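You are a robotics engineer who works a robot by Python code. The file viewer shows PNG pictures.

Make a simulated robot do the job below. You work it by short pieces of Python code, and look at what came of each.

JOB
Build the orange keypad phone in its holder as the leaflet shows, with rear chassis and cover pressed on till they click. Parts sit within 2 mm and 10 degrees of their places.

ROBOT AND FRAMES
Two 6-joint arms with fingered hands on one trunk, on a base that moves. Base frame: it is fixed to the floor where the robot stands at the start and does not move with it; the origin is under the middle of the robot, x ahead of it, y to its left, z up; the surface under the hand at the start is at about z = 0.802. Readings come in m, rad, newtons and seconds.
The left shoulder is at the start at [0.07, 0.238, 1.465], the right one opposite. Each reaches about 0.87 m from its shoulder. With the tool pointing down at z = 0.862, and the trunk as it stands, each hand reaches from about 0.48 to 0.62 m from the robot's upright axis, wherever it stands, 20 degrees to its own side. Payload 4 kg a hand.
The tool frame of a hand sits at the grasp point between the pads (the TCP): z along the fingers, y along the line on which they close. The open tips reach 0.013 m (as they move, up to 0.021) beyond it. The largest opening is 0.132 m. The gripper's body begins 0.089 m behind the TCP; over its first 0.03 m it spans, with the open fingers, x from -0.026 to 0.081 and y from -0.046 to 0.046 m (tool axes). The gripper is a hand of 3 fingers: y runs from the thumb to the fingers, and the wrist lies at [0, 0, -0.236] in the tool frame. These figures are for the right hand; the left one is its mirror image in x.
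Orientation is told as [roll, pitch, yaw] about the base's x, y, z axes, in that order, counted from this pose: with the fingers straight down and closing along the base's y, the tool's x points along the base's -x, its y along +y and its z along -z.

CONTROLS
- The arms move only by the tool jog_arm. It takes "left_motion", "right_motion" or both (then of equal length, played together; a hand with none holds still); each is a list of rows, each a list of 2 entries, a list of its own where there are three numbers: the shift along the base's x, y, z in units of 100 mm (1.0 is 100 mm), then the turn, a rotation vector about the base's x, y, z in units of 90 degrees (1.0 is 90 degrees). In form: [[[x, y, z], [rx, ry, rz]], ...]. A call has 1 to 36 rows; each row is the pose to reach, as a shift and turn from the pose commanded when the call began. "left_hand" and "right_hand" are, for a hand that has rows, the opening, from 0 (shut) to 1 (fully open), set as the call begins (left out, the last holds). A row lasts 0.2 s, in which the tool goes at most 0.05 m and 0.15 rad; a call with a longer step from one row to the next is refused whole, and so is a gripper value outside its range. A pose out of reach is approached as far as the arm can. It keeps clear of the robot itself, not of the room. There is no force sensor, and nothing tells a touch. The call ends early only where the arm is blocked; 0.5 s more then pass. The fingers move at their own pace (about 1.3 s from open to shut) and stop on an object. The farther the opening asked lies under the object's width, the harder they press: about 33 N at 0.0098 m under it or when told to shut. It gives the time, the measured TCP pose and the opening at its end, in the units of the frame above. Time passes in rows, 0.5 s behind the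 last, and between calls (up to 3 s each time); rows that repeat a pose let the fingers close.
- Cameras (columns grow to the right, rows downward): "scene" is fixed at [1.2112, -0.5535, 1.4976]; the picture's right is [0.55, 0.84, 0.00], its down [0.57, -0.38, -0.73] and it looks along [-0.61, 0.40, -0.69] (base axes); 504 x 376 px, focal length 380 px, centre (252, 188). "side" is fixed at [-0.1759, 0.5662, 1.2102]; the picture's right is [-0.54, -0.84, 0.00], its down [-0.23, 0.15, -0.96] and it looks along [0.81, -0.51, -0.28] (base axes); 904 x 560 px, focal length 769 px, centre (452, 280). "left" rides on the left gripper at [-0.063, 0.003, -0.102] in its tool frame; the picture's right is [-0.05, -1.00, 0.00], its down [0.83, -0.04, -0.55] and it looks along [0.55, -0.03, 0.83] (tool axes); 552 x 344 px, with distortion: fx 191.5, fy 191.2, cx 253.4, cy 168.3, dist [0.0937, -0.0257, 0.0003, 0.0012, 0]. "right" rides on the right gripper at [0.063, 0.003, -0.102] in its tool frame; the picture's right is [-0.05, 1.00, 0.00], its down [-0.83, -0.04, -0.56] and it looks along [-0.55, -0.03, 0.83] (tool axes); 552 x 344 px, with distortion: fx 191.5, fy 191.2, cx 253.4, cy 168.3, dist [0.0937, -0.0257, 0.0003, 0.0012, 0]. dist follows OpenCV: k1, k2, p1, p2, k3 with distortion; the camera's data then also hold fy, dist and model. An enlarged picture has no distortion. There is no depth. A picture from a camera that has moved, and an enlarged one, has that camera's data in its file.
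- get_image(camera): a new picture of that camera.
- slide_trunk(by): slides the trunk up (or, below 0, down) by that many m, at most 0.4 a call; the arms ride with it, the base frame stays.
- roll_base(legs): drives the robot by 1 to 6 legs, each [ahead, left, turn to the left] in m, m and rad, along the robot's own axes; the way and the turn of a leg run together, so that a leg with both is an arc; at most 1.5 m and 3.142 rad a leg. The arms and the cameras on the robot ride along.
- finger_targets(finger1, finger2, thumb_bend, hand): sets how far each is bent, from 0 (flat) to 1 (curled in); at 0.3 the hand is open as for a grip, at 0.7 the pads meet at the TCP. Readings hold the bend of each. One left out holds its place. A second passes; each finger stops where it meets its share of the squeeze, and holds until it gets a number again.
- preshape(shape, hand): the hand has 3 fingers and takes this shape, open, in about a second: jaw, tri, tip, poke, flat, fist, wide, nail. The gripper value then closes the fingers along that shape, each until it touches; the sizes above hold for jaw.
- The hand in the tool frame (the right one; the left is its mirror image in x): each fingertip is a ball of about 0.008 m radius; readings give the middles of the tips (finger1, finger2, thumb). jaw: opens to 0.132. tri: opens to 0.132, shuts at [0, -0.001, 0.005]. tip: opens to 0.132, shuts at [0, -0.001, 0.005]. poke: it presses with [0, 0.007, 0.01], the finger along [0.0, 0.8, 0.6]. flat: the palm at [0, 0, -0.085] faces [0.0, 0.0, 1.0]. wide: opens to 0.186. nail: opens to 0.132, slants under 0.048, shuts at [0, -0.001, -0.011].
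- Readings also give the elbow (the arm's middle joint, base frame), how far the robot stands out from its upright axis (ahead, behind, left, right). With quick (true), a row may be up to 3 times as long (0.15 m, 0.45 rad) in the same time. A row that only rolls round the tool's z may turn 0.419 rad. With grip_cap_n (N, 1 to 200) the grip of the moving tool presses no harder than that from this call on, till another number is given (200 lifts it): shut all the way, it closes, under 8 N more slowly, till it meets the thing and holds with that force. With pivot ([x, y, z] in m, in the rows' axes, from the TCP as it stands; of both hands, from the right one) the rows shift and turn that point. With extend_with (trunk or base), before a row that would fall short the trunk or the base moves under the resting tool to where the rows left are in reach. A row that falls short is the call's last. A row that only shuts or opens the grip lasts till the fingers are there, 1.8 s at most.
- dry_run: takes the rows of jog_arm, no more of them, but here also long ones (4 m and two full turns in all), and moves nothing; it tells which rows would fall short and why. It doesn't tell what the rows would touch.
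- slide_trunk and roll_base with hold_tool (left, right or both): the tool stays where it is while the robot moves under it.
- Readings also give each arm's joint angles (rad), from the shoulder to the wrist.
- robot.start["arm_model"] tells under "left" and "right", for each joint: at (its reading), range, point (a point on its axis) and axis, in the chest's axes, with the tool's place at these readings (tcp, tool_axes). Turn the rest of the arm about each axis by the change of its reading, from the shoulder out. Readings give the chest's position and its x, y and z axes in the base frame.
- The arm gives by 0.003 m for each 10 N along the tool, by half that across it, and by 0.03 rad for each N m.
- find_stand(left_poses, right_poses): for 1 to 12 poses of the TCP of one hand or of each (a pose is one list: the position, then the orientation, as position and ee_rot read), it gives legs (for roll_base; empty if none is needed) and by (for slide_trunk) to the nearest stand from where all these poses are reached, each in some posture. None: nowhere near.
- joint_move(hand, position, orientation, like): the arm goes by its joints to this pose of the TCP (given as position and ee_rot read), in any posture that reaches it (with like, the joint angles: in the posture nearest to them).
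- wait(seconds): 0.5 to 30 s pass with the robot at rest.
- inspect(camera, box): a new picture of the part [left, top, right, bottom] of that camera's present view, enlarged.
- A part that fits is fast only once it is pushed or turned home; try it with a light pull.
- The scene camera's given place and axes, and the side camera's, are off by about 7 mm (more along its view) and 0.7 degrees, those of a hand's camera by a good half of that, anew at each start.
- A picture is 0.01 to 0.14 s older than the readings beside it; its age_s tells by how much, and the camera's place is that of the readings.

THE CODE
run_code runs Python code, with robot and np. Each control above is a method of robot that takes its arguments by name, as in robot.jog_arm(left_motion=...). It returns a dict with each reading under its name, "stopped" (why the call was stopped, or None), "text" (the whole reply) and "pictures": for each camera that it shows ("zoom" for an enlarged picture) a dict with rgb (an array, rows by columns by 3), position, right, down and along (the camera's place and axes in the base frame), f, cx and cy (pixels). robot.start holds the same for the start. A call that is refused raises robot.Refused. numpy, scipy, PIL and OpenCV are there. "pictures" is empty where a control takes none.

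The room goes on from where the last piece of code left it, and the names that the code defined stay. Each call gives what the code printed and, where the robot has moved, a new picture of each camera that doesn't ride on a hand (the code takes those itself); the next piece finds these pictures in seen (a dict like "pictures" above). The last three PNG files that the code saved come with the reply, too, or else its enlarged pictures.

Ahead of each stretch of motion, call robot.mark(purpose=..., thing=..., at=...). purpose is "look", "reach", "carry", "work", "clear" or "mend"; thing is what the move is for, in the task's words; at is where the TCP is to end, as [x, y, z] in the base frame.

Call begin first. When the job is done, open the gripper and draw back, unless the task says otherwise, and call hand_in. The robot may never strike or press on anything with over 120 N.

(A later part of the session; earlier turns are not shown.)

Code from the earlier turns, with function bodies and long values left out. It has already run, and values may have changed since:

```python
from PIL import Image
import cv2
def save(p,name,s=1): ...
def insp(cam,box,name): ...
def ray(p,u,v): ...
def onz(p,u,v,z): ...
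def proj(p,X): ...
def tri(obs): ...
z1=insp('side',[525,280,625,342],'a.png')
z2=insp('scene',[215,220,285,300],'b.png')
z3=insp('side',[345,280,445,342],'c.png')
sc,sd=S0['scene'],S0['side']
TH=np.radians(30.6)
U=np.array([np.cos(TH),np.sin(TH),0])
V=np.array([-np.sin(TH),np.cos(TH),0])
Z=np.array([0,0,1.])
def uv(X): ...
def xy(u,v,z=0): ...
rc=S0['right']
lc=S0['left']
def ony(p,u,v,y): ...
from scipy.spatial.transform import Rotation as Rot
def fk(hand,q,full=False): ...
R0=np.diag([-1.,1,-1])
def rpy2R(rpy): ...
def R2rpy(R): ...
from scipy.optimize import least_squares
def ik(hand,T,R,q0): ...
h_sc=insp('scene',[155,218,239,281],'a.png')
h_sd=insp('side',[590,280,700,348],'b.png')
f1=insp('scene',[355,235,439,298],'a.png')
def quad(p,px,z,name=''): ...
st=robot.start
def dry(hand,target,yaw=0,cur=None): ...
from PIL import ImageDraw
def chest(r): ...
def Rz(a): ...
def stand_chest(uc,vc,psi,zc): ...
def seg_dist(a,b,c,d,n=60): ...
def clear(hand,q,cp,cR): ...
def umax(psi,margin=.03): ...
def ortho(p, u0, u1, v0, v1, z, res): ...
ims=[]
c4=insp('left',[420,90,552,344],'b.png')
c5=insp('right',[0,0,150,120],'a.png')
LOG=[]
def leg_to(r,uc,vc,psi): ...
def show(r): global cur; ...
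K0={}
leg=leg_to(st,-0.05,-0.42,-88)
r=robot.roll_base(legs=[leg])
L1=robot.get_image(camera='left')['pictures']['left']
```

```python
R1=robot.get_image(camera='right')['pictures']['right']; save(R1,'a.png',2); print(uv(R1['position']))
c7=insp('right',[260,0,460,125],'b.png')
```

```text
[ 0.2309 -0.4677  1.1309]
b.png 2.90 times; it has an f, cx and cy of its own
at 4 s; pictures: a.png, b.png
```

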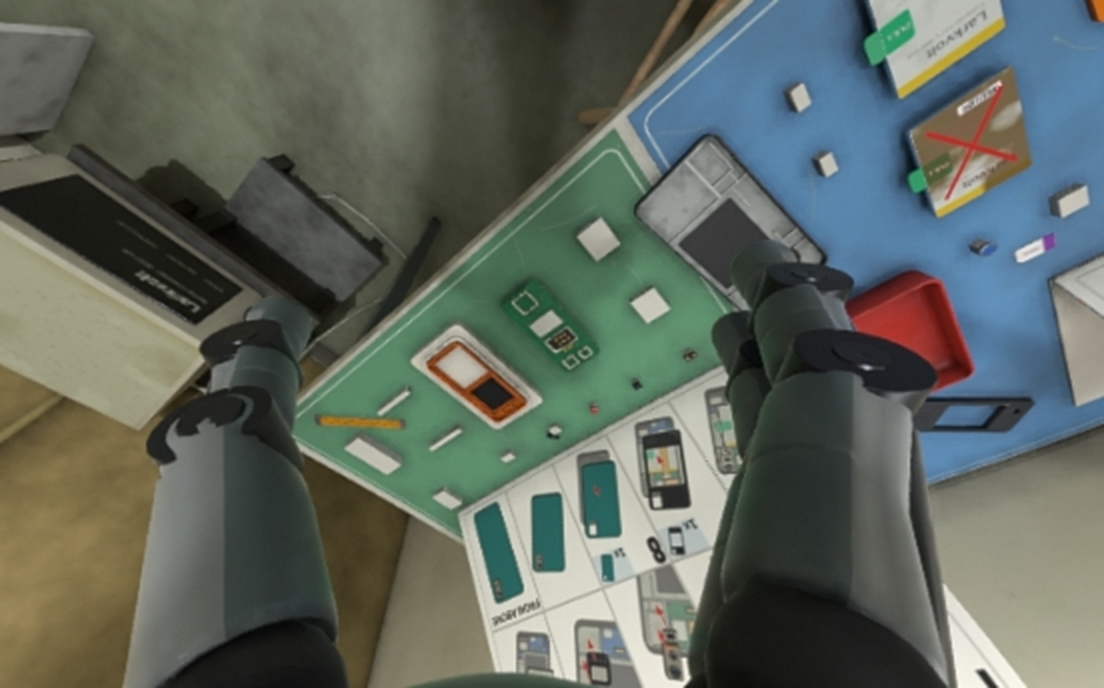

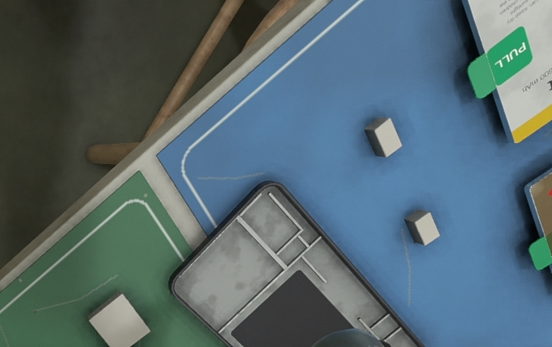

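```python
print('stool foot2',[uv(onz(c7,*px,0)) for px in [(87,153),(95,145),(95,163)]])
print('rung',[uv(onz(c7,*px,z)) for px in [(150,135),(235,0)] for z in (0.15,.2)])
print('seat?',[uv(onz(c7,*px,z)) for px in [(245,45),(285,0)] for z in (0.4,.45)])
c8=insp('right',[150,80,250,180],'a.png')
print('table leg',uv(onz(R1,218,109,0)))
c9=insp('scene',[140,160,220,240],'b.png')
print(uv(onz(R1,231,270,.802)),uv(onz(R1,147,211,.802)), 'wall',uv(onz(R1,470,240,.802)),uv(onz(R1,550,212,.802)))
```

```text
stool foot2 [array([ 0.4113, -0.3931,  0.    ]), array([ 0.4107, -0.3751,  0.    ]), array([ 0.4337, -0.3917,  0.    ])]
rung [array([ 0.432 , -0.3172,  0.15  ]), array([ 0.4218, -0.3249,  0.2   ]), array([ 0.3742, -0.1439,  0.15  ]), array([ 0.3669, -0.1604,  0.2   ])]
seat? [array([ 0.378 , -0.2363,  0.4   ]), array([ 0.3679, -0.2521,  0.45  ]), array([ 0.3716, -0.1885,  0.4   ]), array([ 0.362 , -0.2076,  0.45  ])]
a.png 3.51 times; it has an f, cx and cy of its own
table leg [ 0.3424 -0.8446  0.    ]
b.png 4.70 times; it has an f, cx and cy of its own
[ 0.6263 -0.9145  0.802 ] [ 0.3163 -0.879   0.802 ] wall [ 0.9108 -0.356   0.802 ] [ 0.9142 -0.2048  0.802 ]
at 4 s; pictures: a.png, b.png
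```

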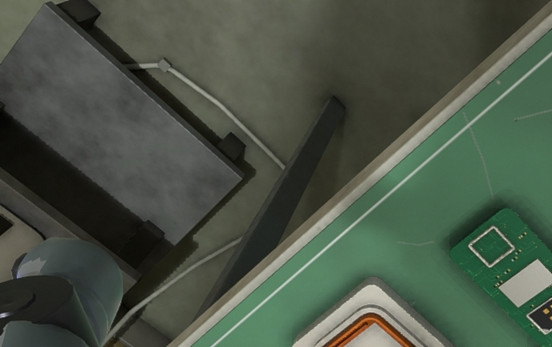

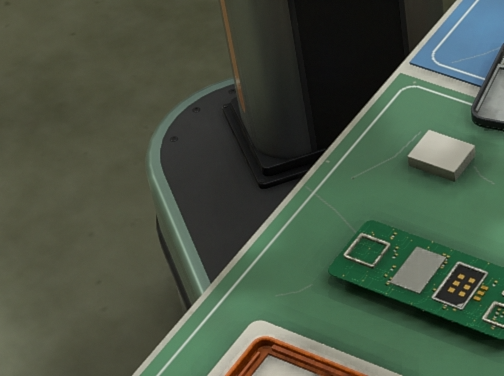

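```python
cp,cR=chest(cur); hd=cur['robot x, y, heading'][2]
def body2w(b): return np.array([cp[0],cp[1],0])+Rz(hd)@np.array(b)
for z in (0.82,0.92):
  for x in (0.1,0.2,0.3):
    s=''
    for y in (0.12,0.14,0.16,0.18,0.2):
        r=dry('left',body2w((x,y,z)),0,np.array(cur['left_position'])); s+=f" {y}:{'ok' if 'every row' in r['text'] else r['text'][42:70]}"
    print(z,x,s)
def base_clear(uc,vc,psi):
    a=np.radians(psi); Rm=np.array([[np.cos(a),np.sin(a)],[-np.sin(a),np.cos(a)]])
    ob=[(.315,-.09),(.345,-.12),(.36,-.15),(.38,-.21),(.40,-.27),(.415,-.32),(.408,-.385),(.425,-.40),(.325,-.843),(.36,-.843)]
    out=[]
    for o in ob:
        b=np.abs(Rm@(np.array(o)-[uc,vc]))-[.125,.11]; out.append(np.linalg.norm(np.maximum(b,0))-.115)
    c=np.array([[-.06,.105],[-.2,.105]]); col=.303-(uc+(c[:,0]*np.cos(a)-c[:,1]*np.sin(a)).max())
    return min(out),col
far3={'display':(.835,-.557),'keypad':(.823,-.478),'battery':(.814,-.69),'ear':(.481,-.513),'spk':(.375,-.675)}
for psi in (-75,-80,-85,-90):
  for vc in (-.42,-.47,-.52,-.57):
        uc=max(u for u in np.arange(.05,.3,.005) if base_clear(u,vc,psi)[0]>.025 and base_clear(u,vc,psi)[1]>.02)
        cp_,cR_=stand_chest(uc,vc,psi,1.485); s=''
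        for k,(u,v) in far3.items():
            T=cR_.T@(xy(u,v,.80)-cp_); q,e=ik('left',T,R0,[0,.6,0,.9,0,-1.1,1.6])
            s+=f' {k[:4]}:({T[0]:.2f},{T[1]:.2f}) e{e*1000:.0f} p{q[0]:.2f} el{q[3]:.2f} c{clear("left",q,cp_,cR_)[0]*1000:.0f}|'
        print(psi,round(uc,3),vc,s)
```

```text
0.82 0.1  0.12:the arm would meet the robot 0.14:the arm would meet the robot 0.16:the arm would meet the robot 0.18:the arm would meet the robot 0.2:the arm would meet the robot
0.82 0.2  0.12:the arm would meet the robot 0.14:the arm would meet the robot 0.16:the arm would meet the robot 0.18:the arm would meet the robot 0.2:ok
0.82 0.3  0.12:the arm would meet the robot 0.14:the arm would meet the robot 0.16:the arm would meet the robot 0.18:the arm would meet the robot 0.2:ok
0.92 0.1  0.12:the arm would meet the robot 0.14:the arm would meet the robot 0.16:the arm would meet the robot 0.18:the arm would meet the robot 0.2:the arm would meet the robot
0.92 0.2  0.12:the arm would meet the robot 0.14:the arm would meet the robot 0.16:the arm would meet the robot 0.18:the arm would meet the robot 0.2:the arm would meet the robot
0.92 0.3  0.12:the arm would meet the robot 0.14:the arm would meet the robot 0.16:the arm would meet the robot 0.18:the arm would meet the robot 0.2:the arm would meet the robot
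-75 0.155 -0.42  disp:(0.30,0.62) e0 p0.26 el0.36 c20| keyp:(0.22,0.63) e0 p-0.13 el0.71 c18| batt:(0.43,0.57) e18 p0.55 el0.19 c1| ear:(0.17,0.29) e0 p-0.63 el1.70 c92| spk:(0.30,0.15) e0 p-0.27 el1.46 c270|
-75 0.17 -0.47  disp:(0.25,0.62) e0 p-0.06 el0.70 c23| keyp:(0.17,0.63) e0 p-0.33 el0.84 c25| batt:(0.37,0.57) e0 p0.37 el0.40 c5| ear:(0.12,0.29) e0 p-0.76 el1.74 c92| spk:(0.25,0.14) e0 p-0.42 el1.57 c270|
-75 0.185 -0.52  disp:(0.20,0.62) e0 p-0.28 el0.86 c31| keyp:(0.12,0.63) e0 p-0.50 el0.91 c32| batt:(0.32,0.56) e0 p0.05 el0.78 c5| ear:(0.06,0.29) e0 p-0.88 el1.76 c92| spk:(0.19,0.14) e0 p-0.56 el1.65 c270|
-75 0.195 -0.57  disp:(0.15,0.62) e0 p-0.44 el0.92 c38| keyp:(0.07,0.63) e0 p-0.62 el0.92 c36| batt:(0.27,0.57) e0 p-0.15 el0.95 c11| ear:(0.01,0.29) e0 p-0.99 el1.74 c92| spk:(0.14,0.15) e0 p-0.70 el1.70 c270|
-80 0.16 -0.42  disp:(0.25,0.64) e0 p0.04 el0.52 c23| keyp:(0.17,0.64) e0 p-0.29 el0.75 c25| batt:(0.37,0.60) e10 p0.48 el0.19 c4| ear:(0.14,0.30) e0 p-0.70 el1.72 c92| spk:(0.28,0.17) e0 p-0.31 el1.51 c270|
-80 0.165 -0.47  disp:(0.20,0.64) e0 p-0.17 el0.67 c28| keyp:(0.12,0.65) e0 p-0.44 el0.79 c29| batt:(0.32,0.60) e0 p0.23 el0.47 c6| ear:(0.09,0.30) e0 p-0.82 el1.74 c92| spk:(0.23,0.17) e0 p-0.46 el1.61 c270|
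-80 0.175 -0.52  disp:(0.15,0.64) e0 p-0.36 el0.78 c35| keyp:(0.07,0.65) e0 p-0.57 el0.82 c34| batt:(0.27,0.60) e0 p-0.05 el0.76 c10| ear:(0.04,0.30) e0 p-0.94 el1.75 c92| spk:(0.18,0.17) e0 p-0.60 el1.68 c270|
-80 0.185 -0.57  disp:(0.09,0.64) e0 p-0.51 el0.84 c40| keyp:(0.01,0.64) e0 p-0.67 el0.81 c36| batt:(0.22,0.60) e0 p-0.25 el0.92 c17| ear:(-0.01,0.30) e0 p-1.04 el1.72 c92| spk:(0.13,0.17) e0 p-0.73 el1.73 c270|
-85 0.16 -0.42  disp:(0.19,0.66) e0 p-0.10 el0.53 c27| keyp:(0.11,0.66) e0 p-0.41 el0.73 c30| batt:(0.32,0.63) e6 p0.39 el0.19 c6| ear:(0.11,0.31) e0 p-0.77 el1.73 c92| spk:(0.27,0.19) e0 p-0.36 el1.56 c270|
-85 0.16 -0.47  disp:(0.14,0.66) e0 p-0.26 el0.61 c31| keyp:(0.06,0.66) e0 p-0.51 el0.72 c31| batt:(0.27,0.63) e0 p0.12 el0.48 c8| ear:(0.06,0.32) e0 p-0.88 el1.74 c92| spk:(0.22,0.20) e0 p-0.50 el1.65 c270|
-85 0.165 -0.52  disp:(0.09,0.66) e0 p-0.42 el0.67 c36| keyp:(0.01,0.66) e0 p-0.60 el0.69 c33| batt:(0.22,0.63) e0 p-0.14 el0.71 c13| ear:(0.01,0.32) e0 p-0.99 el1.73 c92| spk:(0.17,0.20) e0 p-0.63 el1.71 c270|
-85 0.175 -0.57  disp:(0.04,0.66) e0 p-0.56 el0.72 c40| keyp:(-0.04,0.65) e0 p-0.68 el0.65 c34| batt:(0.17,0.63) e0 p-0.35 el0.86 c21| ear:(-0.04,0.31) e0 p-1.08 el1.69 c92| spk:(0.12,0.19) e0 p-0.76 el1.75 c270|
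-90 0.15 -0.42  disp:(0.13,0.68) e0 p-0.08 el0.32 c26| keyp:(0.05,0.67) e0 p-0.45 el0.59 c28| batt:(0.26,0.66) e9 p0.28 el0.19 c5| ear:(0.09,0.33) e0 p-0.83 el1.72 c92| spk:(0.25,0.23) e0 p-0.41 el1.60 c270|
-90 0.155 -0.47  disp:(0.08,0.68) e0 p-0.32 el0.50 c32| keyp:(0.00,0.67) e0 p-0.56 el0.60 c30| batt:(0.21,0.66) e0 p0.02 el0.44 c10| ear:(0.04,0.33) e0 p-0.94 el1.73 c92| spk:(0.20,0.22) e0 p-0.55 el1.68 c270|
-90 0.155 -0.52  disp:(0.03,0.68) e0 p-0.42 el0.49 c33| keyp:(-0.05,0.67) e0 p-0.57 el0.46 c28| batt:(0.16,0.66) e0 p-0.21 el0.62 c15| ear:(-0.01,0.33) e0 p-1.04 el1.70 c92| spk:(0.15,0.22) e0 p-0.68 el1.73 c270|
-90 0.17 -0.57  disp:(-0.02,0.66) e0 p-0.59 el0.59 c39| keyp:(-0.10,0.65) e0 p-0.65 el0.44 c30| batt:(0.11,0.64) e0 p-0.45 el0.81 c24| ear:(-0.06,0.31) e0 p-1.12 el1.66 c92| spk:(0.10,0.21) e0 p-0.80 el1.76 c270|
at 4 s; pictures: scene, side
```

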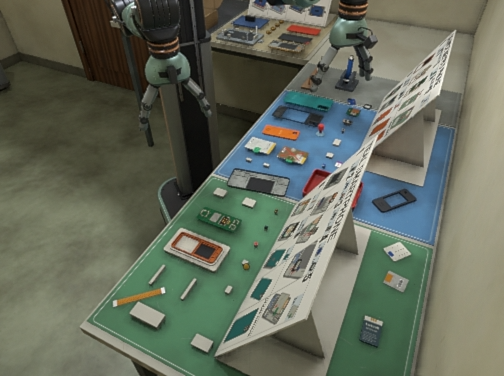

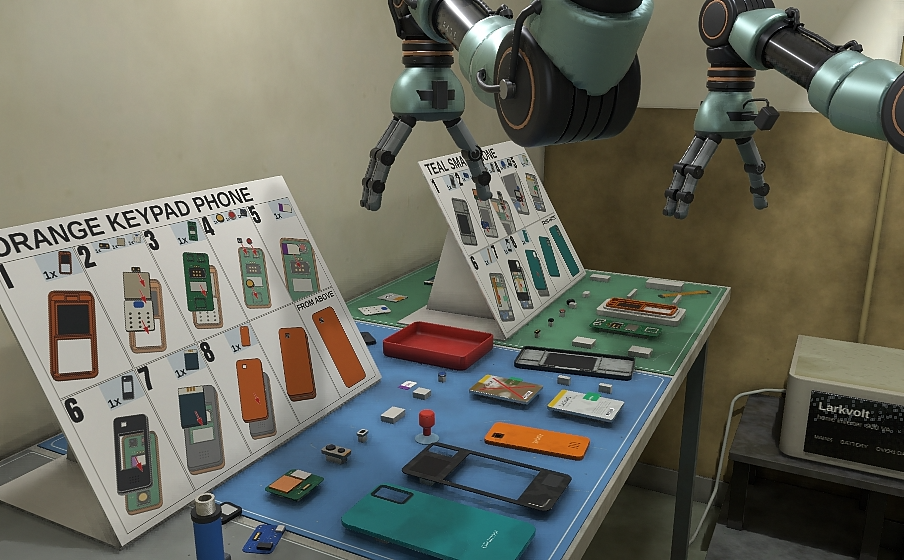

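```python
print('at stop',base_clear(.0232,-.0596,-38.7))
def legs_via(r,wps):
    x,y,h=r['robot x, y, heading']; legs=[]; tr=[]
    for w in wps:
        l=leg_to({'robot x, y, heading':[x,y,h]},*w); legs.append(l)
        for i in range(20):
            d=Rz(h+l[2]/40)[:2,:2]@np.array(l[:2])/20; x+=d[0];y+=d[1];h+=l[2]/20
            tr.append((*uv([x,y,0])[:2],np.degrees(h-TH)))
    return legs,np.array(tr)
for wps in [[(-.03,-.25,-60),(.15,-.46,-90)],[(-.03,-.2,-45),(.03,-.46,-90),(.15,-.46,-90)],[(0.0,-.3,-50),(.15,-.46,-90)]]:
    legs,tr=legs_via(cur,wps); print(np.round(legs,3).tolist()); print(np.round([base_clear(*t)[0] for t in tr[::2]],3))
```

```text
at stop (np.float64(0.01612436308584804), np.float64(0.26097534552505075))
[[0.11, -0.165, -0.372], [0.252, 0.121, -0.524]]
[0.014 0.014 0.02  0.031 0.047 0.065 0.086 0.106 0.126 0.145 0.148 0.136 0.119 0.102 0.087 0.079 0.076 0.064 0.055 0.041]
[[0.054, -0.14, -0.11], [0.27, -0.045, -0.785], [-0.0, 0.12, 0.0]]
[0.016 0.018 0.022 0.028 0.036 0.046 0.056 0.068 0.081 0.094 0.106 0.116 0.119 0.124 0.118 0.12  0.129 0.137 0.146 0.151 0.147 0.135 0.123 0.111 0.099 0.087
 0.075 0.063 0.051 0.039]
[[0.152, -0.188, -0.198], [0.206, 0.088, -0.698]]
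[0.013 0.011 0.015 0.026 0.041 0.059 0.08  0.095 0.106 0.121 0.121 0.104 0.088 0.076 0.069 0.068 0.065 0.06  0.051 0.04 ]
at 4 s; pictures: none, as the robot has not moved
```

```python
legs,tr=legs_via(cur,[(-.04,-.24,-46),(.145,-.46,-90)]); print(np.round(legs,3).tolist()); print(np.round([base_clear(*t)[0] for t in tr[::2]],3)); print(np.round([base_clear(*t)[1] for t in tr[::2]],3))
robot.mark(purpose='reach',thing='earpiece',at=list(map(float,xy(.481,-.513,.82))))
r=robot.roll_base(legs=legs); show(r)
L2=robot.get_image(camera='left')['pictures']['left']; save(L2,'a.png',2)
```

```text
[[0.075, -0.176, -0.128], [0.28, 0.091, -0.768]]
[0.016 0.019 0.025 0.034 0.045 0.059 0.074 0.09  0.108 0.126 0.133 0.12  0.11  0.095 0.077 0.068 0.067 0.063 0.056 0.045]
[0.263 0.267 0.271 0.275 0.28  0.285 0.29  0.295 0.3   0.306 0.292 0.258 0.226 0.196 0.168 0.141 0.117 0.096 0.077 0.06 ]
t 6.3 stopped stopped in leg 1: the robot was blocked (the scanner: something stands in the base's way); the commanded pose is now the measured one | base uv [ 0.0156 -0.0699] psi -39.19 chest [ 0.0204 -0.0725  1.4656]
 L uv [ 0.5747 -0.2547  1.0579] rpy [  0.0573   0.1146 -39.1944] w 0.1321 q [0.483, -0.073, 0.0, 1.504, -0.07, -1.986, 1.576]
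 tips [[-0.0123, 0.0736, 0.0041], [0.012, 0.0744, 0.0045], [-0.0004, -0.0758, 0.0041]] [0.3, 0.3, 0.3] jaw
at 6 s; pictures: scene, side, a.png
```

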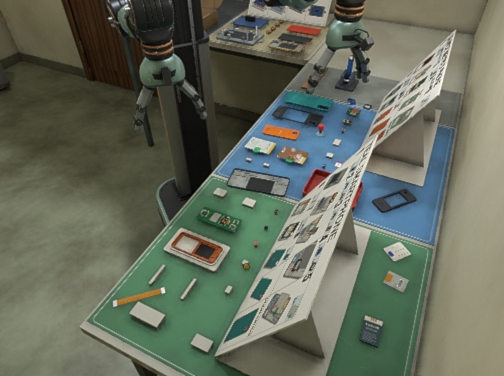

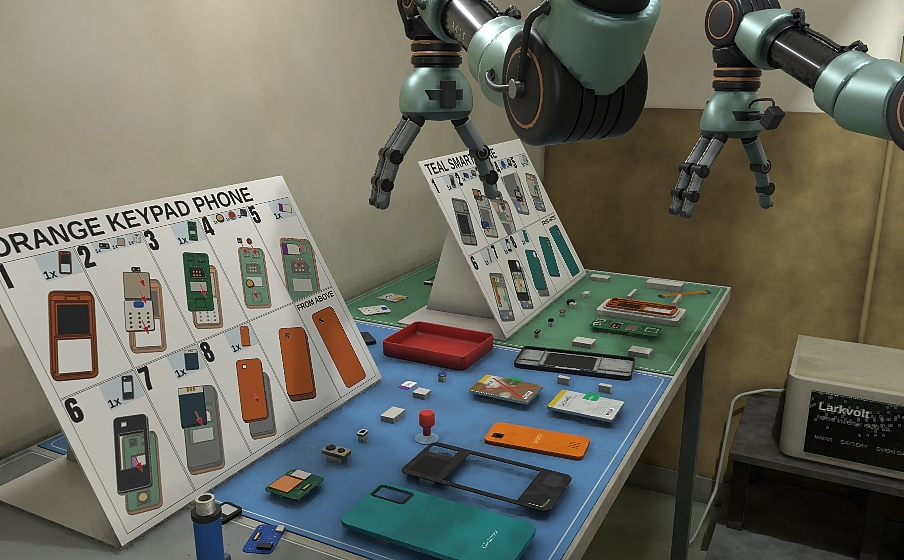

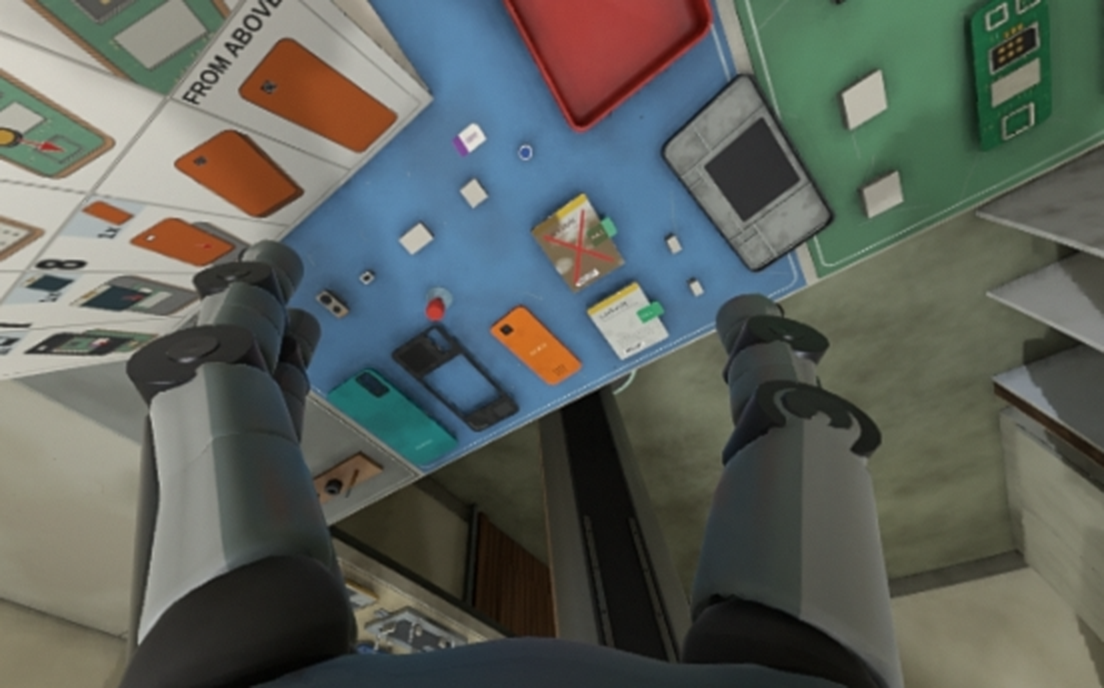

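```python
def base_clear(uc,vc,psi):
    a=np.radians(psi); Rm=np.array([[np.cos(a),np.sin(a)],[-np.sin(a),np.cos(a)]])
    ob=[(.315,-.09),(.345,-.12),(.36,-.15),(.38,-.21),(.40,-.27),(.415,-.32),(.408,-.385),(.425,-.40),(.325,-.843),(.36,-.843)]
    out=[]
    for o in ob:
        b=np.abs(Rm@(np.array(o)-[uc,vc]))-[.21,.2]; out.append(np.linalg.norm(np.maximum(b,0))-.025)
    c=np.array([[-.06,.105],[-.2,.105]]); col=.303-(uc+(c[:,0]*np.cos(a)-c[:,1]*np.sin(a)).max())
    return min(out),col
legs,tr=legs_via(cur,[(-.085,-.18,-39.2),(0.0,-.45,-85),(.14,-.46,-90)]); print(np.round(legs,3).tolist()); print(np.round([base_clear(*t)[0] for t in tr[::2]],3))
robot.mark(purpose='reach',thing='earpiece',at=list(map(float,xy(.481,-.513,.82))))
r=robot.roll_base(legs=legs); show(r)
L3=robot.get_image(camera='left')['pictures']['left']; save(L3,'a.png',2)
```

```text
[[-0.008, -0.149, -0.0], [0.286, -0.053, -0.799], [0.016, 0.139, -0.087]]
[0.01  0.011 0.013 0.021 0.031 0.043 0.056 0.07  0.084 0.098 0.111 0.125 0.126 0.131 0.125 0.128 0.147 0.159 0.15  0.156 0.159 0.148 0.135 0.12  0.104 0.089
 0.075 0.061 0.048 0.036]
t 11.3 stopped None | base uv [ 0.1387 -0.4578] psi -90.02 chest [ 0.1405 -0.4624  1.4646]
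 L uv [ 0.3503 -1.0061  1.0576] rpy [ -0.1146   0.1146 -89.9011] w 0.1321 q [0.483, -0.073, 0.0, 1.504, -0.07, -1.986, 1.576]
 tips [[-0.0123, 0.0736, 0.0041], [0.012, 0.0744, 0.0045], [-0.0004, -0.0758, 0.0041]] [0.3, 0.3, 0.3] jaw
at 11 s; pictures: scene, side, a.png
```

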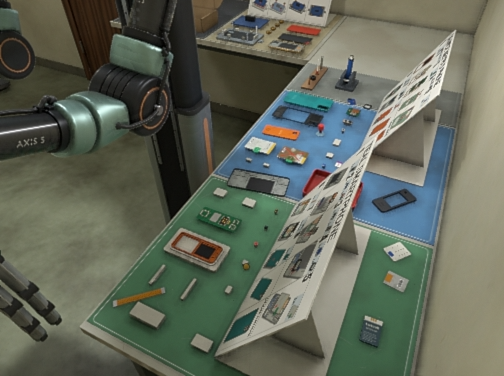

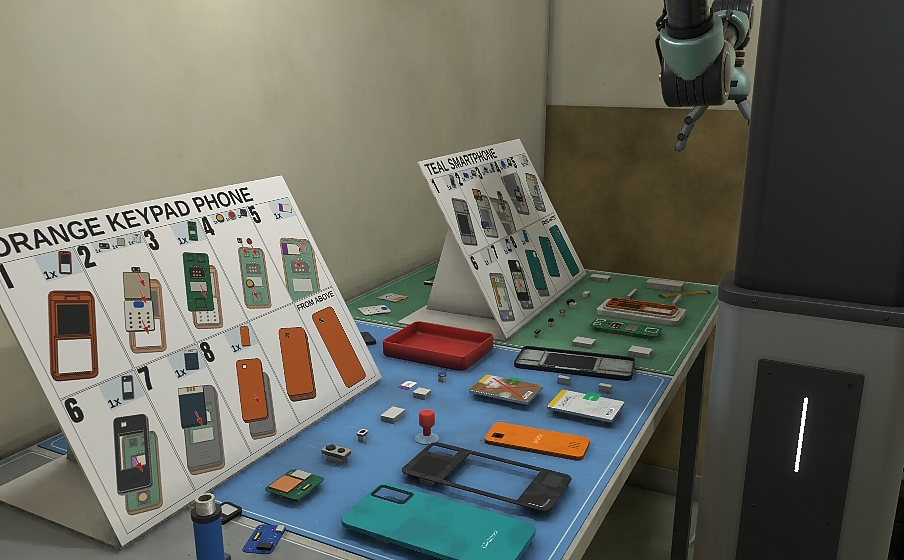

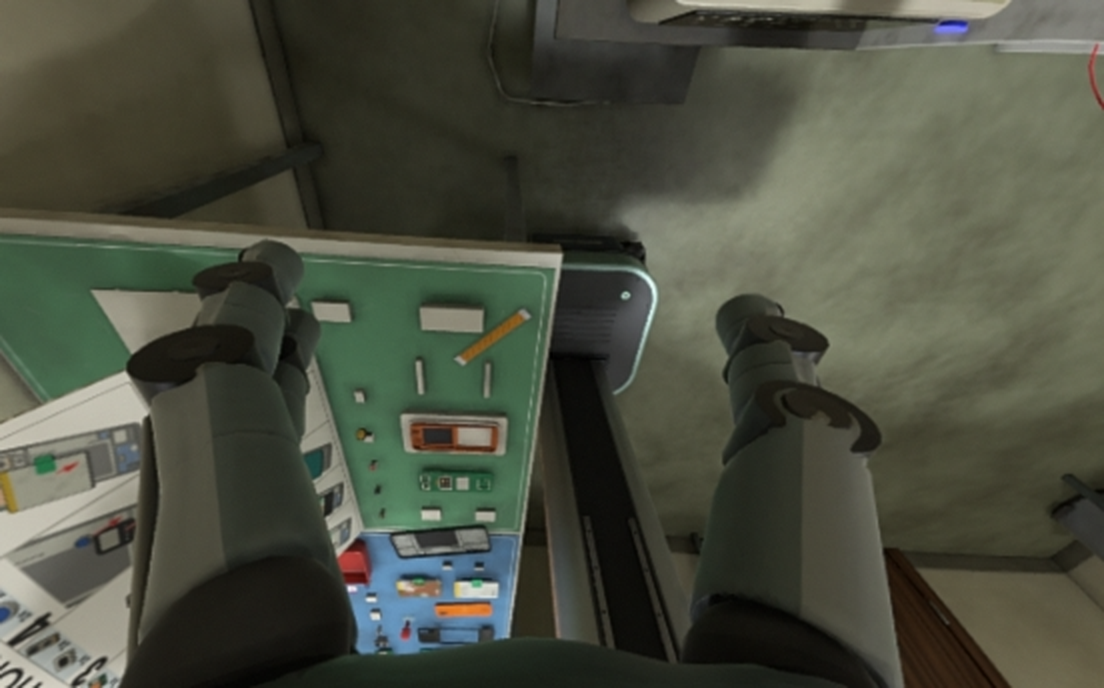

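```python
RT=Rz(TH)   # table frame -> base
def Rtab(yaw,tilt=(0,0,0)):
    # yaw (deg) in the table frame; tilt: rotation vector (deg) about table u,v,z applied after
    return RT@Rot.from_rotvec(np.radians(tilt)).as_matrix()@Rz(np.radians(yaw))@R0
def meas(r=None):
    r=r or cur; return np.array(r['left_position']),rpy2R(r['left_ee_rot'])
def sync():
    global CMD
    CMD=meas()
def mkrows(wps,step=0.03,astep=0.13,start=None,ease=True):
    # wps: list of (pos in table frame, R in base frame[, step]); straight pieces
    p0,Rc=start or CMD; rows=[]; p,R=p0,Rc
    for w in wps:
        q=RT@np.array(w[0],float); Rq=w[1] if w[1] is not None else R; s=w[2] if len(w)>2 else step
        rv=Rot.from_matrix(Rq@R.T).as_rotvec()
        n=max(1,int(np.ceil(max(np.linalg.norm(q-p)/s,np.linalg.norm(rv)/astep)-1e-6)))
        for i in range(1,n+1):
            pi=p+(q-p)*i/n; Ri=Rot.from_rotvec(rv*i/n).as_matrix()@R
            rows.append([list(map(float,(pi-p0)*10)),list(map(float,Rot.from_matrix(Ri@Rc.T).as_rotvec()/(np.pi/2)))])
        p,R=q,Rq
    return rows,(p,R)
def go(wps,grip=None,step=0.03,astep=0.13,cap=None,hold=0,test=True):
    global CMD
    rows,end=mkrows(wps,step,astep); rows+= [rows[-1]]*hold
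    if test:
        d=robot.dry_run(left_motion=rows)
        if 'every row' not in d['text']: print('NOT RUN:',d['text']); return None
    kw={}
    if grip is not None: kw['left_hand']=float(grip)
    if cap is not None: kw['grip_cap_n']=cap
    r=robot.jog_arm(left_motion=rows,**kw); show(r)
    if r['stopped']: print(r['text']); sync()
    else: CMD=end
    print(' cmd-meas mm',1000*(RT.T@(CMD[0]-meas()[0])),'rows',len(rows))
    return r
def mark(purpose,thing,at): robot.mark(purpose=purpose,thing=thing,at=list(map(float,RT@np.array(at,float))))
PIC={}
def snap(name,box=None,cam='left',out=None,s=1):
    r=robot.get_image(camera=cam) if box is None else robot.inspect(camera=cam,box=[int(b) for b in box])
    p=r['pictures'][cam if box is None else 'zoom']; p=dict(p); p['cam']=cam; p['tool']=meas(); p['tips']=np.array(cur['left_fingertips']); PIC[name]=p
    if out: save(p,out,s)
    return p
def around(cam,X,half,base=None):
    # box round a point given in the table frame
    b=base or robot.get_image(camera=cam)['pictures'][cam]
    u,v=proj(b,RT@np.array(X,float))[0]; H,W=b['rgb'].shape[:2]; hv=half*H/W
    u=np.clip(u,half,W-half); v=np.clip(v,hv,H-hv)
    return [u-half,v-hv,u+half,v+hv]
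p=snap('A_holder',around('left',(.44,-.63,.815),46),out='a.png')
mark('reach','earpiece',(.481,-.513,.82))
r=robot.preshape(shape='nail',hand='left'); show(r); print(r['text'][:600]); sync()
snap('A_full',out='b.png',s=2)
```

```text
t 12.2 stopped None | base uv [ 0.1385 -0.4579] psi -90.02 chest [ 0.1391 -0.4601  1.4645]
 L uv [ 0.3496 -1.0049  1.0578] rpy [  0.       0.1146 -89.9011] w 0.1321 q [0.483, -0.073, 0.0, 1.504, -0.07, -1.986, 1.576]
 tips [[-0.0123, 0.0736, 0.0041], [0.012, 0.0744, 0.0045], [-0.0004, -0.0758, 0.0041]] [0.3, 0.3, 0.3] nail
time: 12.2
left_position: [0.8124, -0.687, 1.0578]
left_ee_rot: [0.0, 0.002, -1.035]
left_width: 0.1321
left_shape: nail
left_bend: [0.3, 0.3, 0.3]
left_fingertips: [[-0.0123, 0.0736, 0.0041], [0.012, 0.0744, 0.0045], [-0.0004, -0.0758, 0.0041]]
left_joint angles: [0.483, -0.073, 0.0, 1.504, -0.07, -1.986, 1.576]
left_elbow: [0.6617, -0.4246, 1.1982]
right_position: [0.4355, -0.8336, 1.0272]
right_ee_rot: [0.0, 0.002, -1.034]
right_width: 0.1321
right_shape: jaw
right_bend: [0.3, 0.3, 0.3]
right_fingertips: [[0.0115, 0.0735, 0.0044], [-0.012, 0.0743, 0.0057], [-0.0001, -0.0756, 0.0037]]
right_
at 12 s; pictures: scene, side, a.png, b.png
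```

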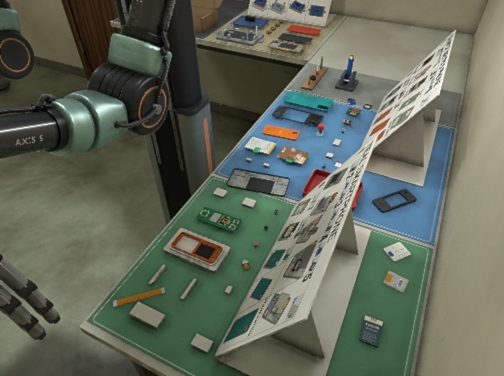

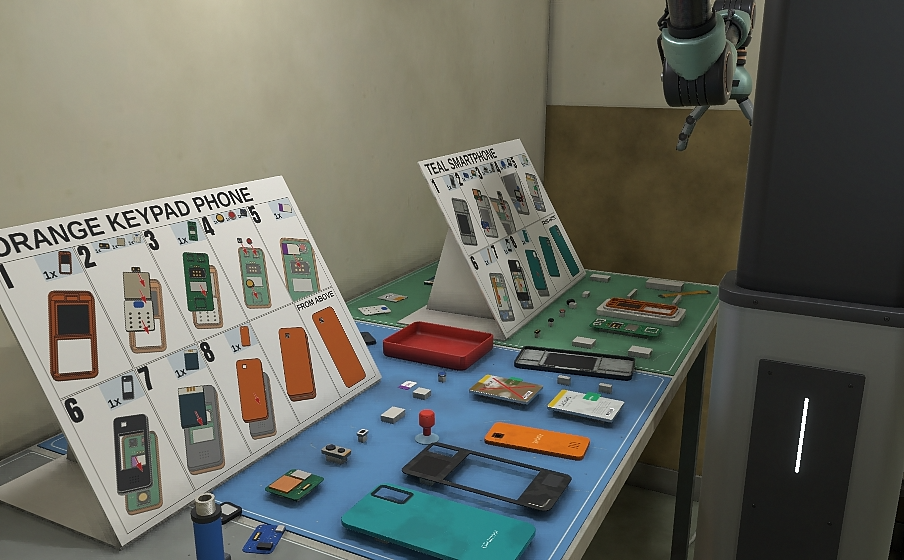

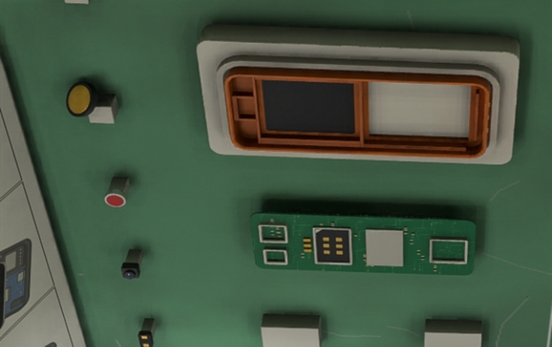

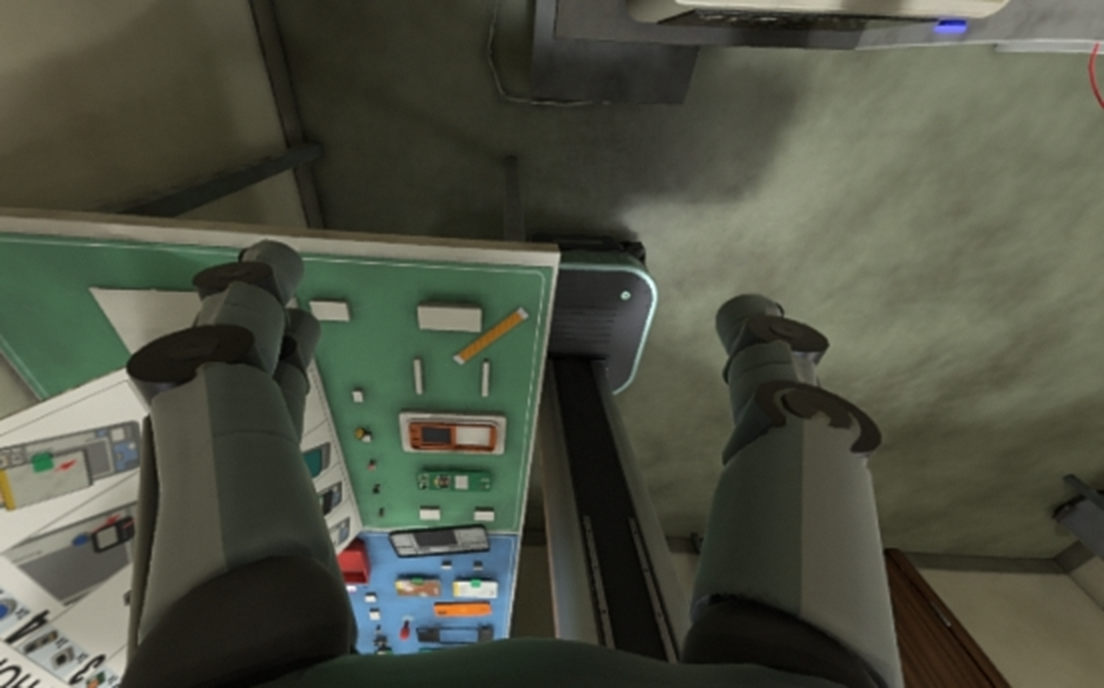

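```python
r=go([((.41,-.80,.93),Rtab(-90)),((.425,-.70,.875),Rtab(-90))],grip=0.30,step=0.04)
snap('B_full',out='a.png',s=2)
snap('B_hold',around('left',(.42,-.675,.82),95),out='b.png')
snap('B_board',around('left',(.42,-.58,.815),75),out='c.png')
```

```text
t 15.1 stopped None | base uv [ 0.1385 -0.4579] psi -90.02 chest [ 0.1392 -0.4587  1.4635]
 L uv [ 0.4271 -0.6988  0.8748] rpy [ -0.1146   0.1146 -89.9011] w 0.0402 q [-0.548, 0.23, 0.0, 1.997, 0.199, -1.44, 1.667]
 tips [[-0.0118, 0.0279, -0.0105], [0.0126, 0.0277, -0.0115], [0.0001, -0.0285, -0.0122]] [0.62, 0.62, 0.45] nail
 cmd-meas mm [-2.0519 -1.1993  0.2   ] rows 10
at 15 s; pictures: scene, side, a.png, b.png, c.png
```

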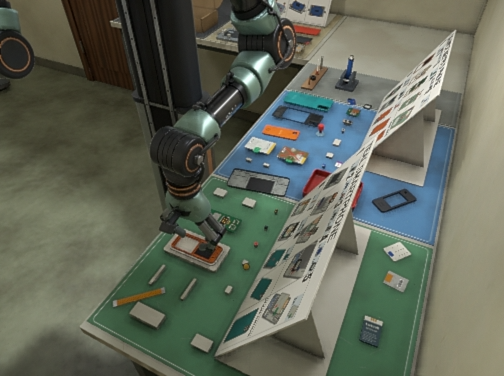

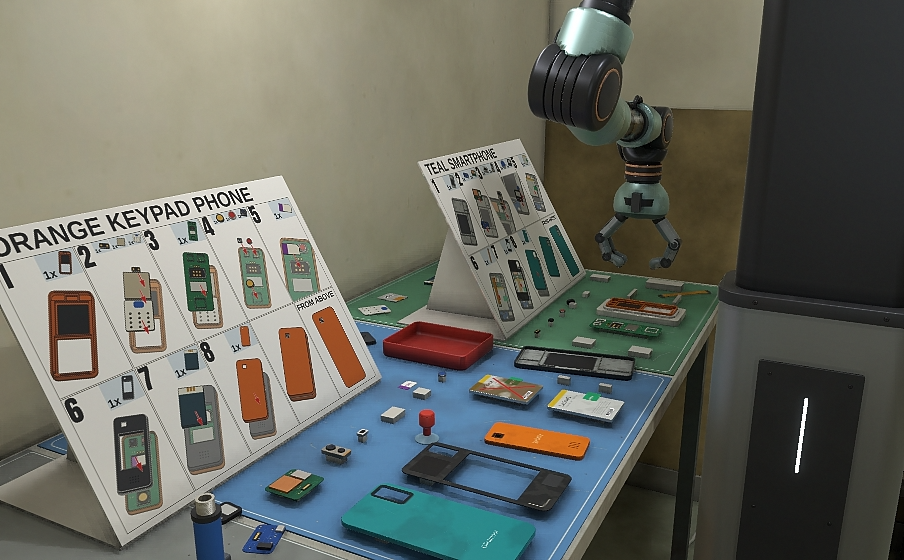

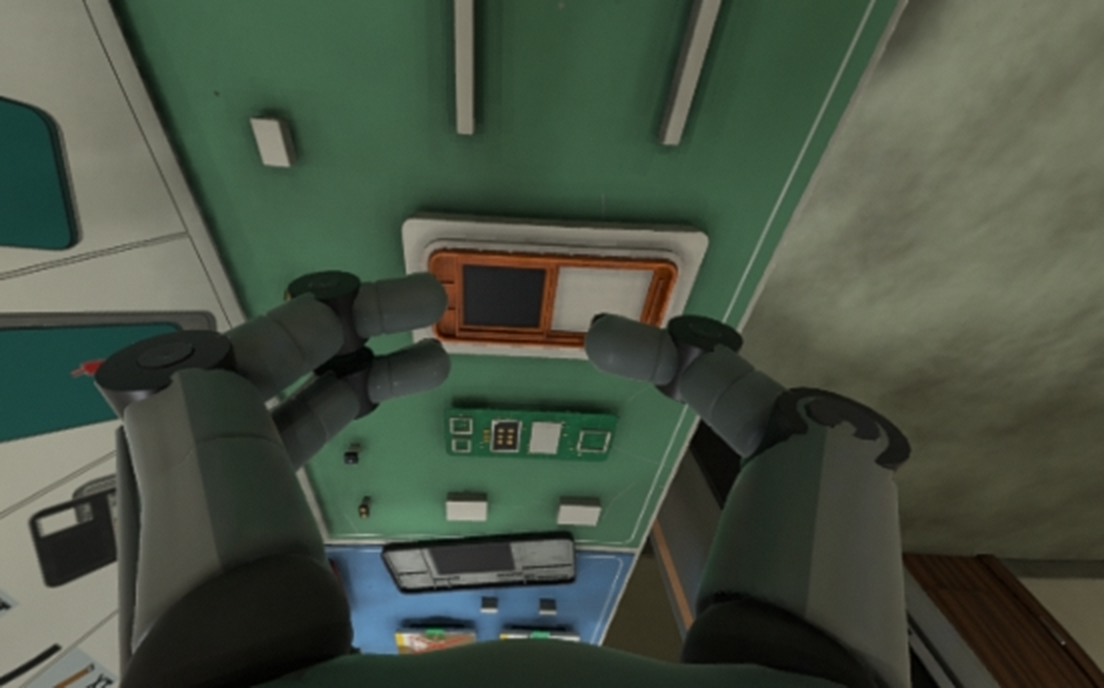

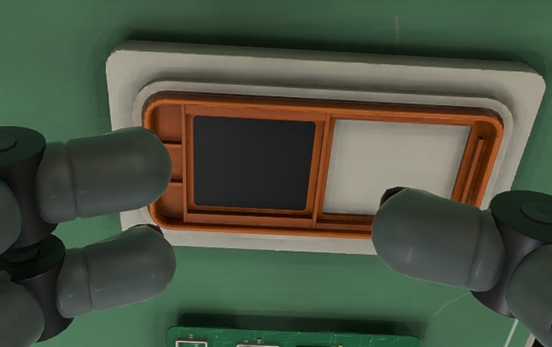

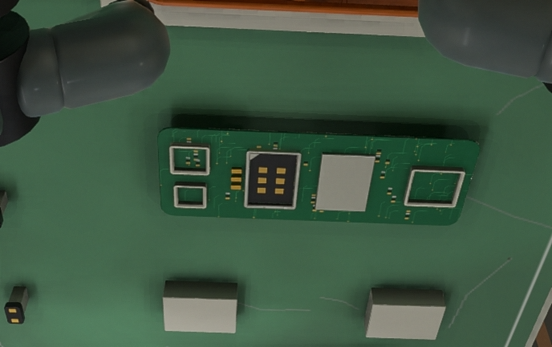

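```python
snap('B_sd',around('side',(.427,-.70,.87),60),cam='side',out='a.png')
snap('B_f1',[170,125,262,200],out='b.png')
snap('B_f2',[270,140,362,197],out='c.png')
```

```text
at 15 s; pictures: a.png, b.png, c.png
```

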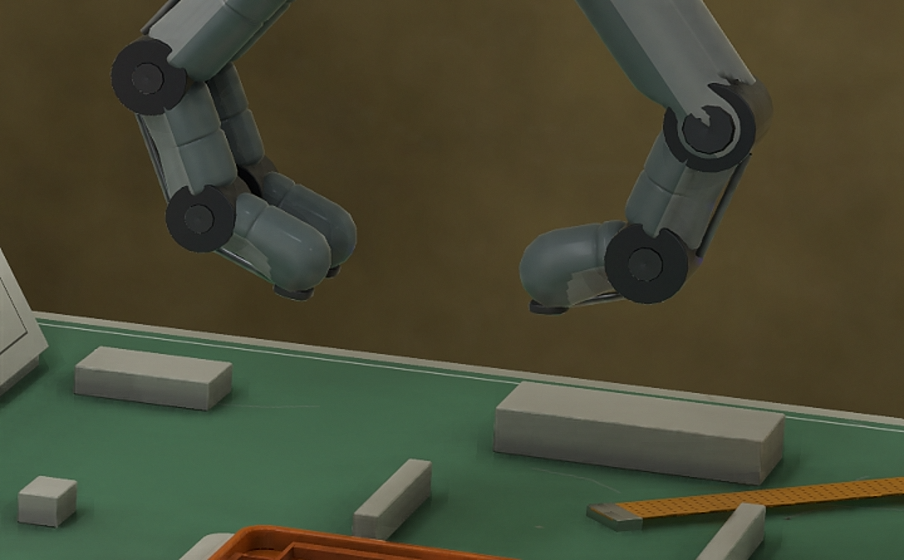

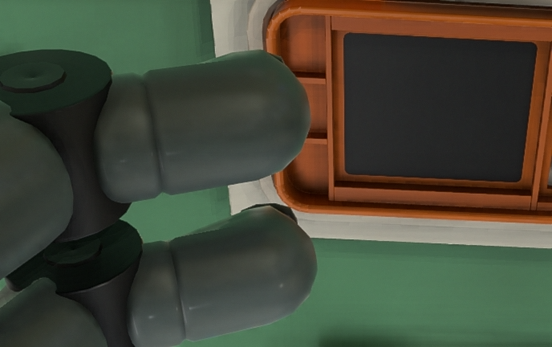

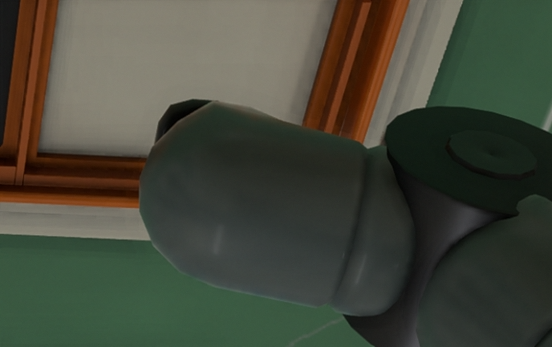

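```python
from scipy.ndimage import map_coordinates,gaussian_filter
def camray(p,u,v):
    o,d=ray(p,u,v); return d
def ballfit(p,c,rad,a0,a1,w=9,draw=None):
    im=gaussian_filter(p['rgb'].astype(float),(1,1,0)); pts=[]
    for a in np.radians(np.linspace(a0,a1,40)):
        rr=np.arange(rad-w,rad+w,.25); x=c[0]+rr*np.cos(a); y=c[1]+rr*np.sin(a)
        pr=np.stack([map_coordinates(im[...,k],[y-.5,x-.5],order=1) for k in range(3)],1)
        g=np.linalg.norm(np.gradient(pr,axis=0),axis=1); i=np.argmax(g); pts.append((x[i],y[i]))
    D=np.array([camray(p,*q) for q in pts]); d0=camray(p,*c)
    def f(x):
        d=camray(p,x[0],x[1]); return (np.arccos(np.clip(D@d,-1,1))-x[2])*p['f']
    s=least_squares(f,[c[0],c[1],np.arccos(D[20]@d0)],loss='soft_l1',f_scale=.5,x_scale=[1,1,1/p['f']])
    if draw is not None:
        for q in pts: draw.point(q,fill='red')
        draw.ellipse([s.x[0]-2,s.x[1]-2,s.x[0]+2,s.x[1]+2],fill='yellow')
    return s.x,np.std(s.fun)
def pim(p): return Image.fromarray(p['rgb'].astype('uint8'))
out=[]
for nm,balls in {'B_sd':[((554,268),34,140,280),((296,257),35,-30,50),((323,237),34,-80,50)],'B_f1':[((245,118),66,-50,85),((258,265),60,-40,85)],'B_f2':[((222,190),82,100,200)]}.items():
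    p=PIC[nm]; im=pim(p); d=ImageDraw.Draw(im)
    for b in balls:
        x,e=ballfit(p,*b,draw=d); print(nm,x,e,'dist for r=8mm',0.008/np.sin(x[2]))
    out.append(im)
out[0].save('a.png'); Image.fromarray(np.vstack([np.array(out[1]),np.array(out[2])])).save('b.png')
T,R=PIC['B_f1']['tool']
for t in PIC['B_f1']['tips']:
    X=T+R@t; print(np.linalg.norm(X-PIC['B_f1']['position']),proj(PIC['B_f1'],X),proj(PIC['B_f2'],X),proj(PIC['B_sd'],X),np.linalg.norm(X-PIC['B_sd']['position']))
```

```text
B_sd [561.9436 270.048    0.0069] 0.3776129391875465 dist for r=8mm 1.1653423316389093
B_sd [294.444  257.7159   0.0061] 1.259054811646947 dist for r=8mm 1.3182575299982355
B_sd [320.4504 235.7127   0.006 ] 0.4890316674601672 dist for r=8mm 1.3257452059531527
B_f1 [244.0872 115.4875   0.0719] 1.4185543447953797 dist for r=8mm 0.11133703577351041
B_f1 [254.6667 264.968    0.067 ] 1.3527576830869867 dist for r=8mm 0.11948396618227881
B_f2 [225.7435 197.097    0.0708] 0.7638138786637431 dist for r=8mm 0.11316794134388763
0.10862870968184728 [[219.8428 114.9869]] [[-393.2682   60.2172]] [[347.0589 193.5527]] 1.3654367473788107
0.12123136433425455 [[236.2178 281.4055]] [[-371.7562  278.8434]] [[320.2885 212.6485]] 1.3421464542763877
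0.11531774016281539 [[676.2877 225.8225]] [[206.369  205.8233]] [[583.5414 225.0409]] 1.341740024440059
at 15 s; pictures: a.png, b.png
```

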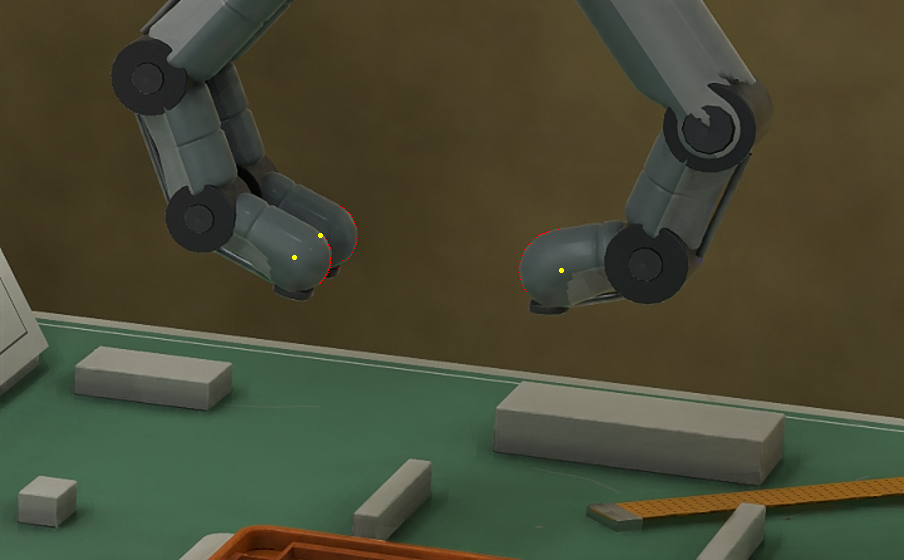

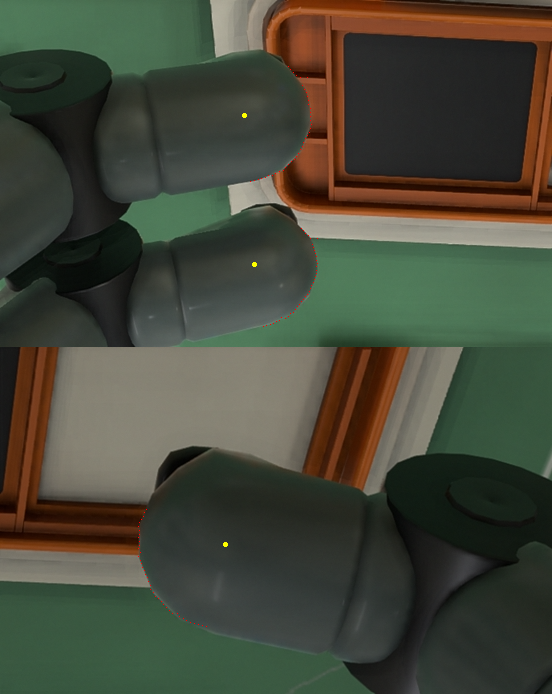

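```python
for k,p,cam in [('h_sc',h_sc,'scene'),('h_sd',h_sd,'side'),('z1',z1,'side'),('z2',z2,'scene'),('board_sc',K0['board_sc'],'scene'),('f1',f1,'scene'),('z3',z3,'side'),('cover_sd',K0['cover_sd'],'side'),('cover_sc',K0['cover_sc'],'scene'),('sim_sd',K0['sim_sd'],'side'),('sim_sc',K0['sim_sc'],'scene')]:
    PIC[k]=dict(p,cam=cam)
snap('B_b2',around('left',(.43,-.58,.815),46))
snap('B_ear',around('left',(.47,-.54,.815),46))
snap('B_h1',[205,115,297,172]); snap('B_h2',[260,118,352,175])
def tile(names,out,cols=2,s=1):
    ims=[PIC[n]['rgb'].astype('uint8') if isinstance(n,str) else np.array(n) for n in names]
    if s!=1: ims=[cv2.resize(i,None,fx=s,fy=s,interpolation=cv2.INTER_CUBIC) for i in ims]
    H=max(i.shape[0] for i in ims);W=max(i.shape[1] for i in ims); rows=-(-len(ims)//cols)
    o=np.zeros((H*rows,W*cols,3),'uint8')
    for k,i in enumerate(ims): o[k//cols*H:k//cols*H+i.shape[0],k%cols*W:k%cols*W+i.shape[1]]=i
    Image.fromarray(o).save(out); print(out,'tile size',W,H)
tile(['B_b2','B_ear','B_h1','B_h2'],'a.png'); tile(['board_sc','cover_sc','sim_sc'],'b.png'); save(PIC['sim_sd'],'c.png')
```

```text
a.png tile size 552 347
b.png tile size 504 376
at 15 s; pictures: a.png, b.png, c.png
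```

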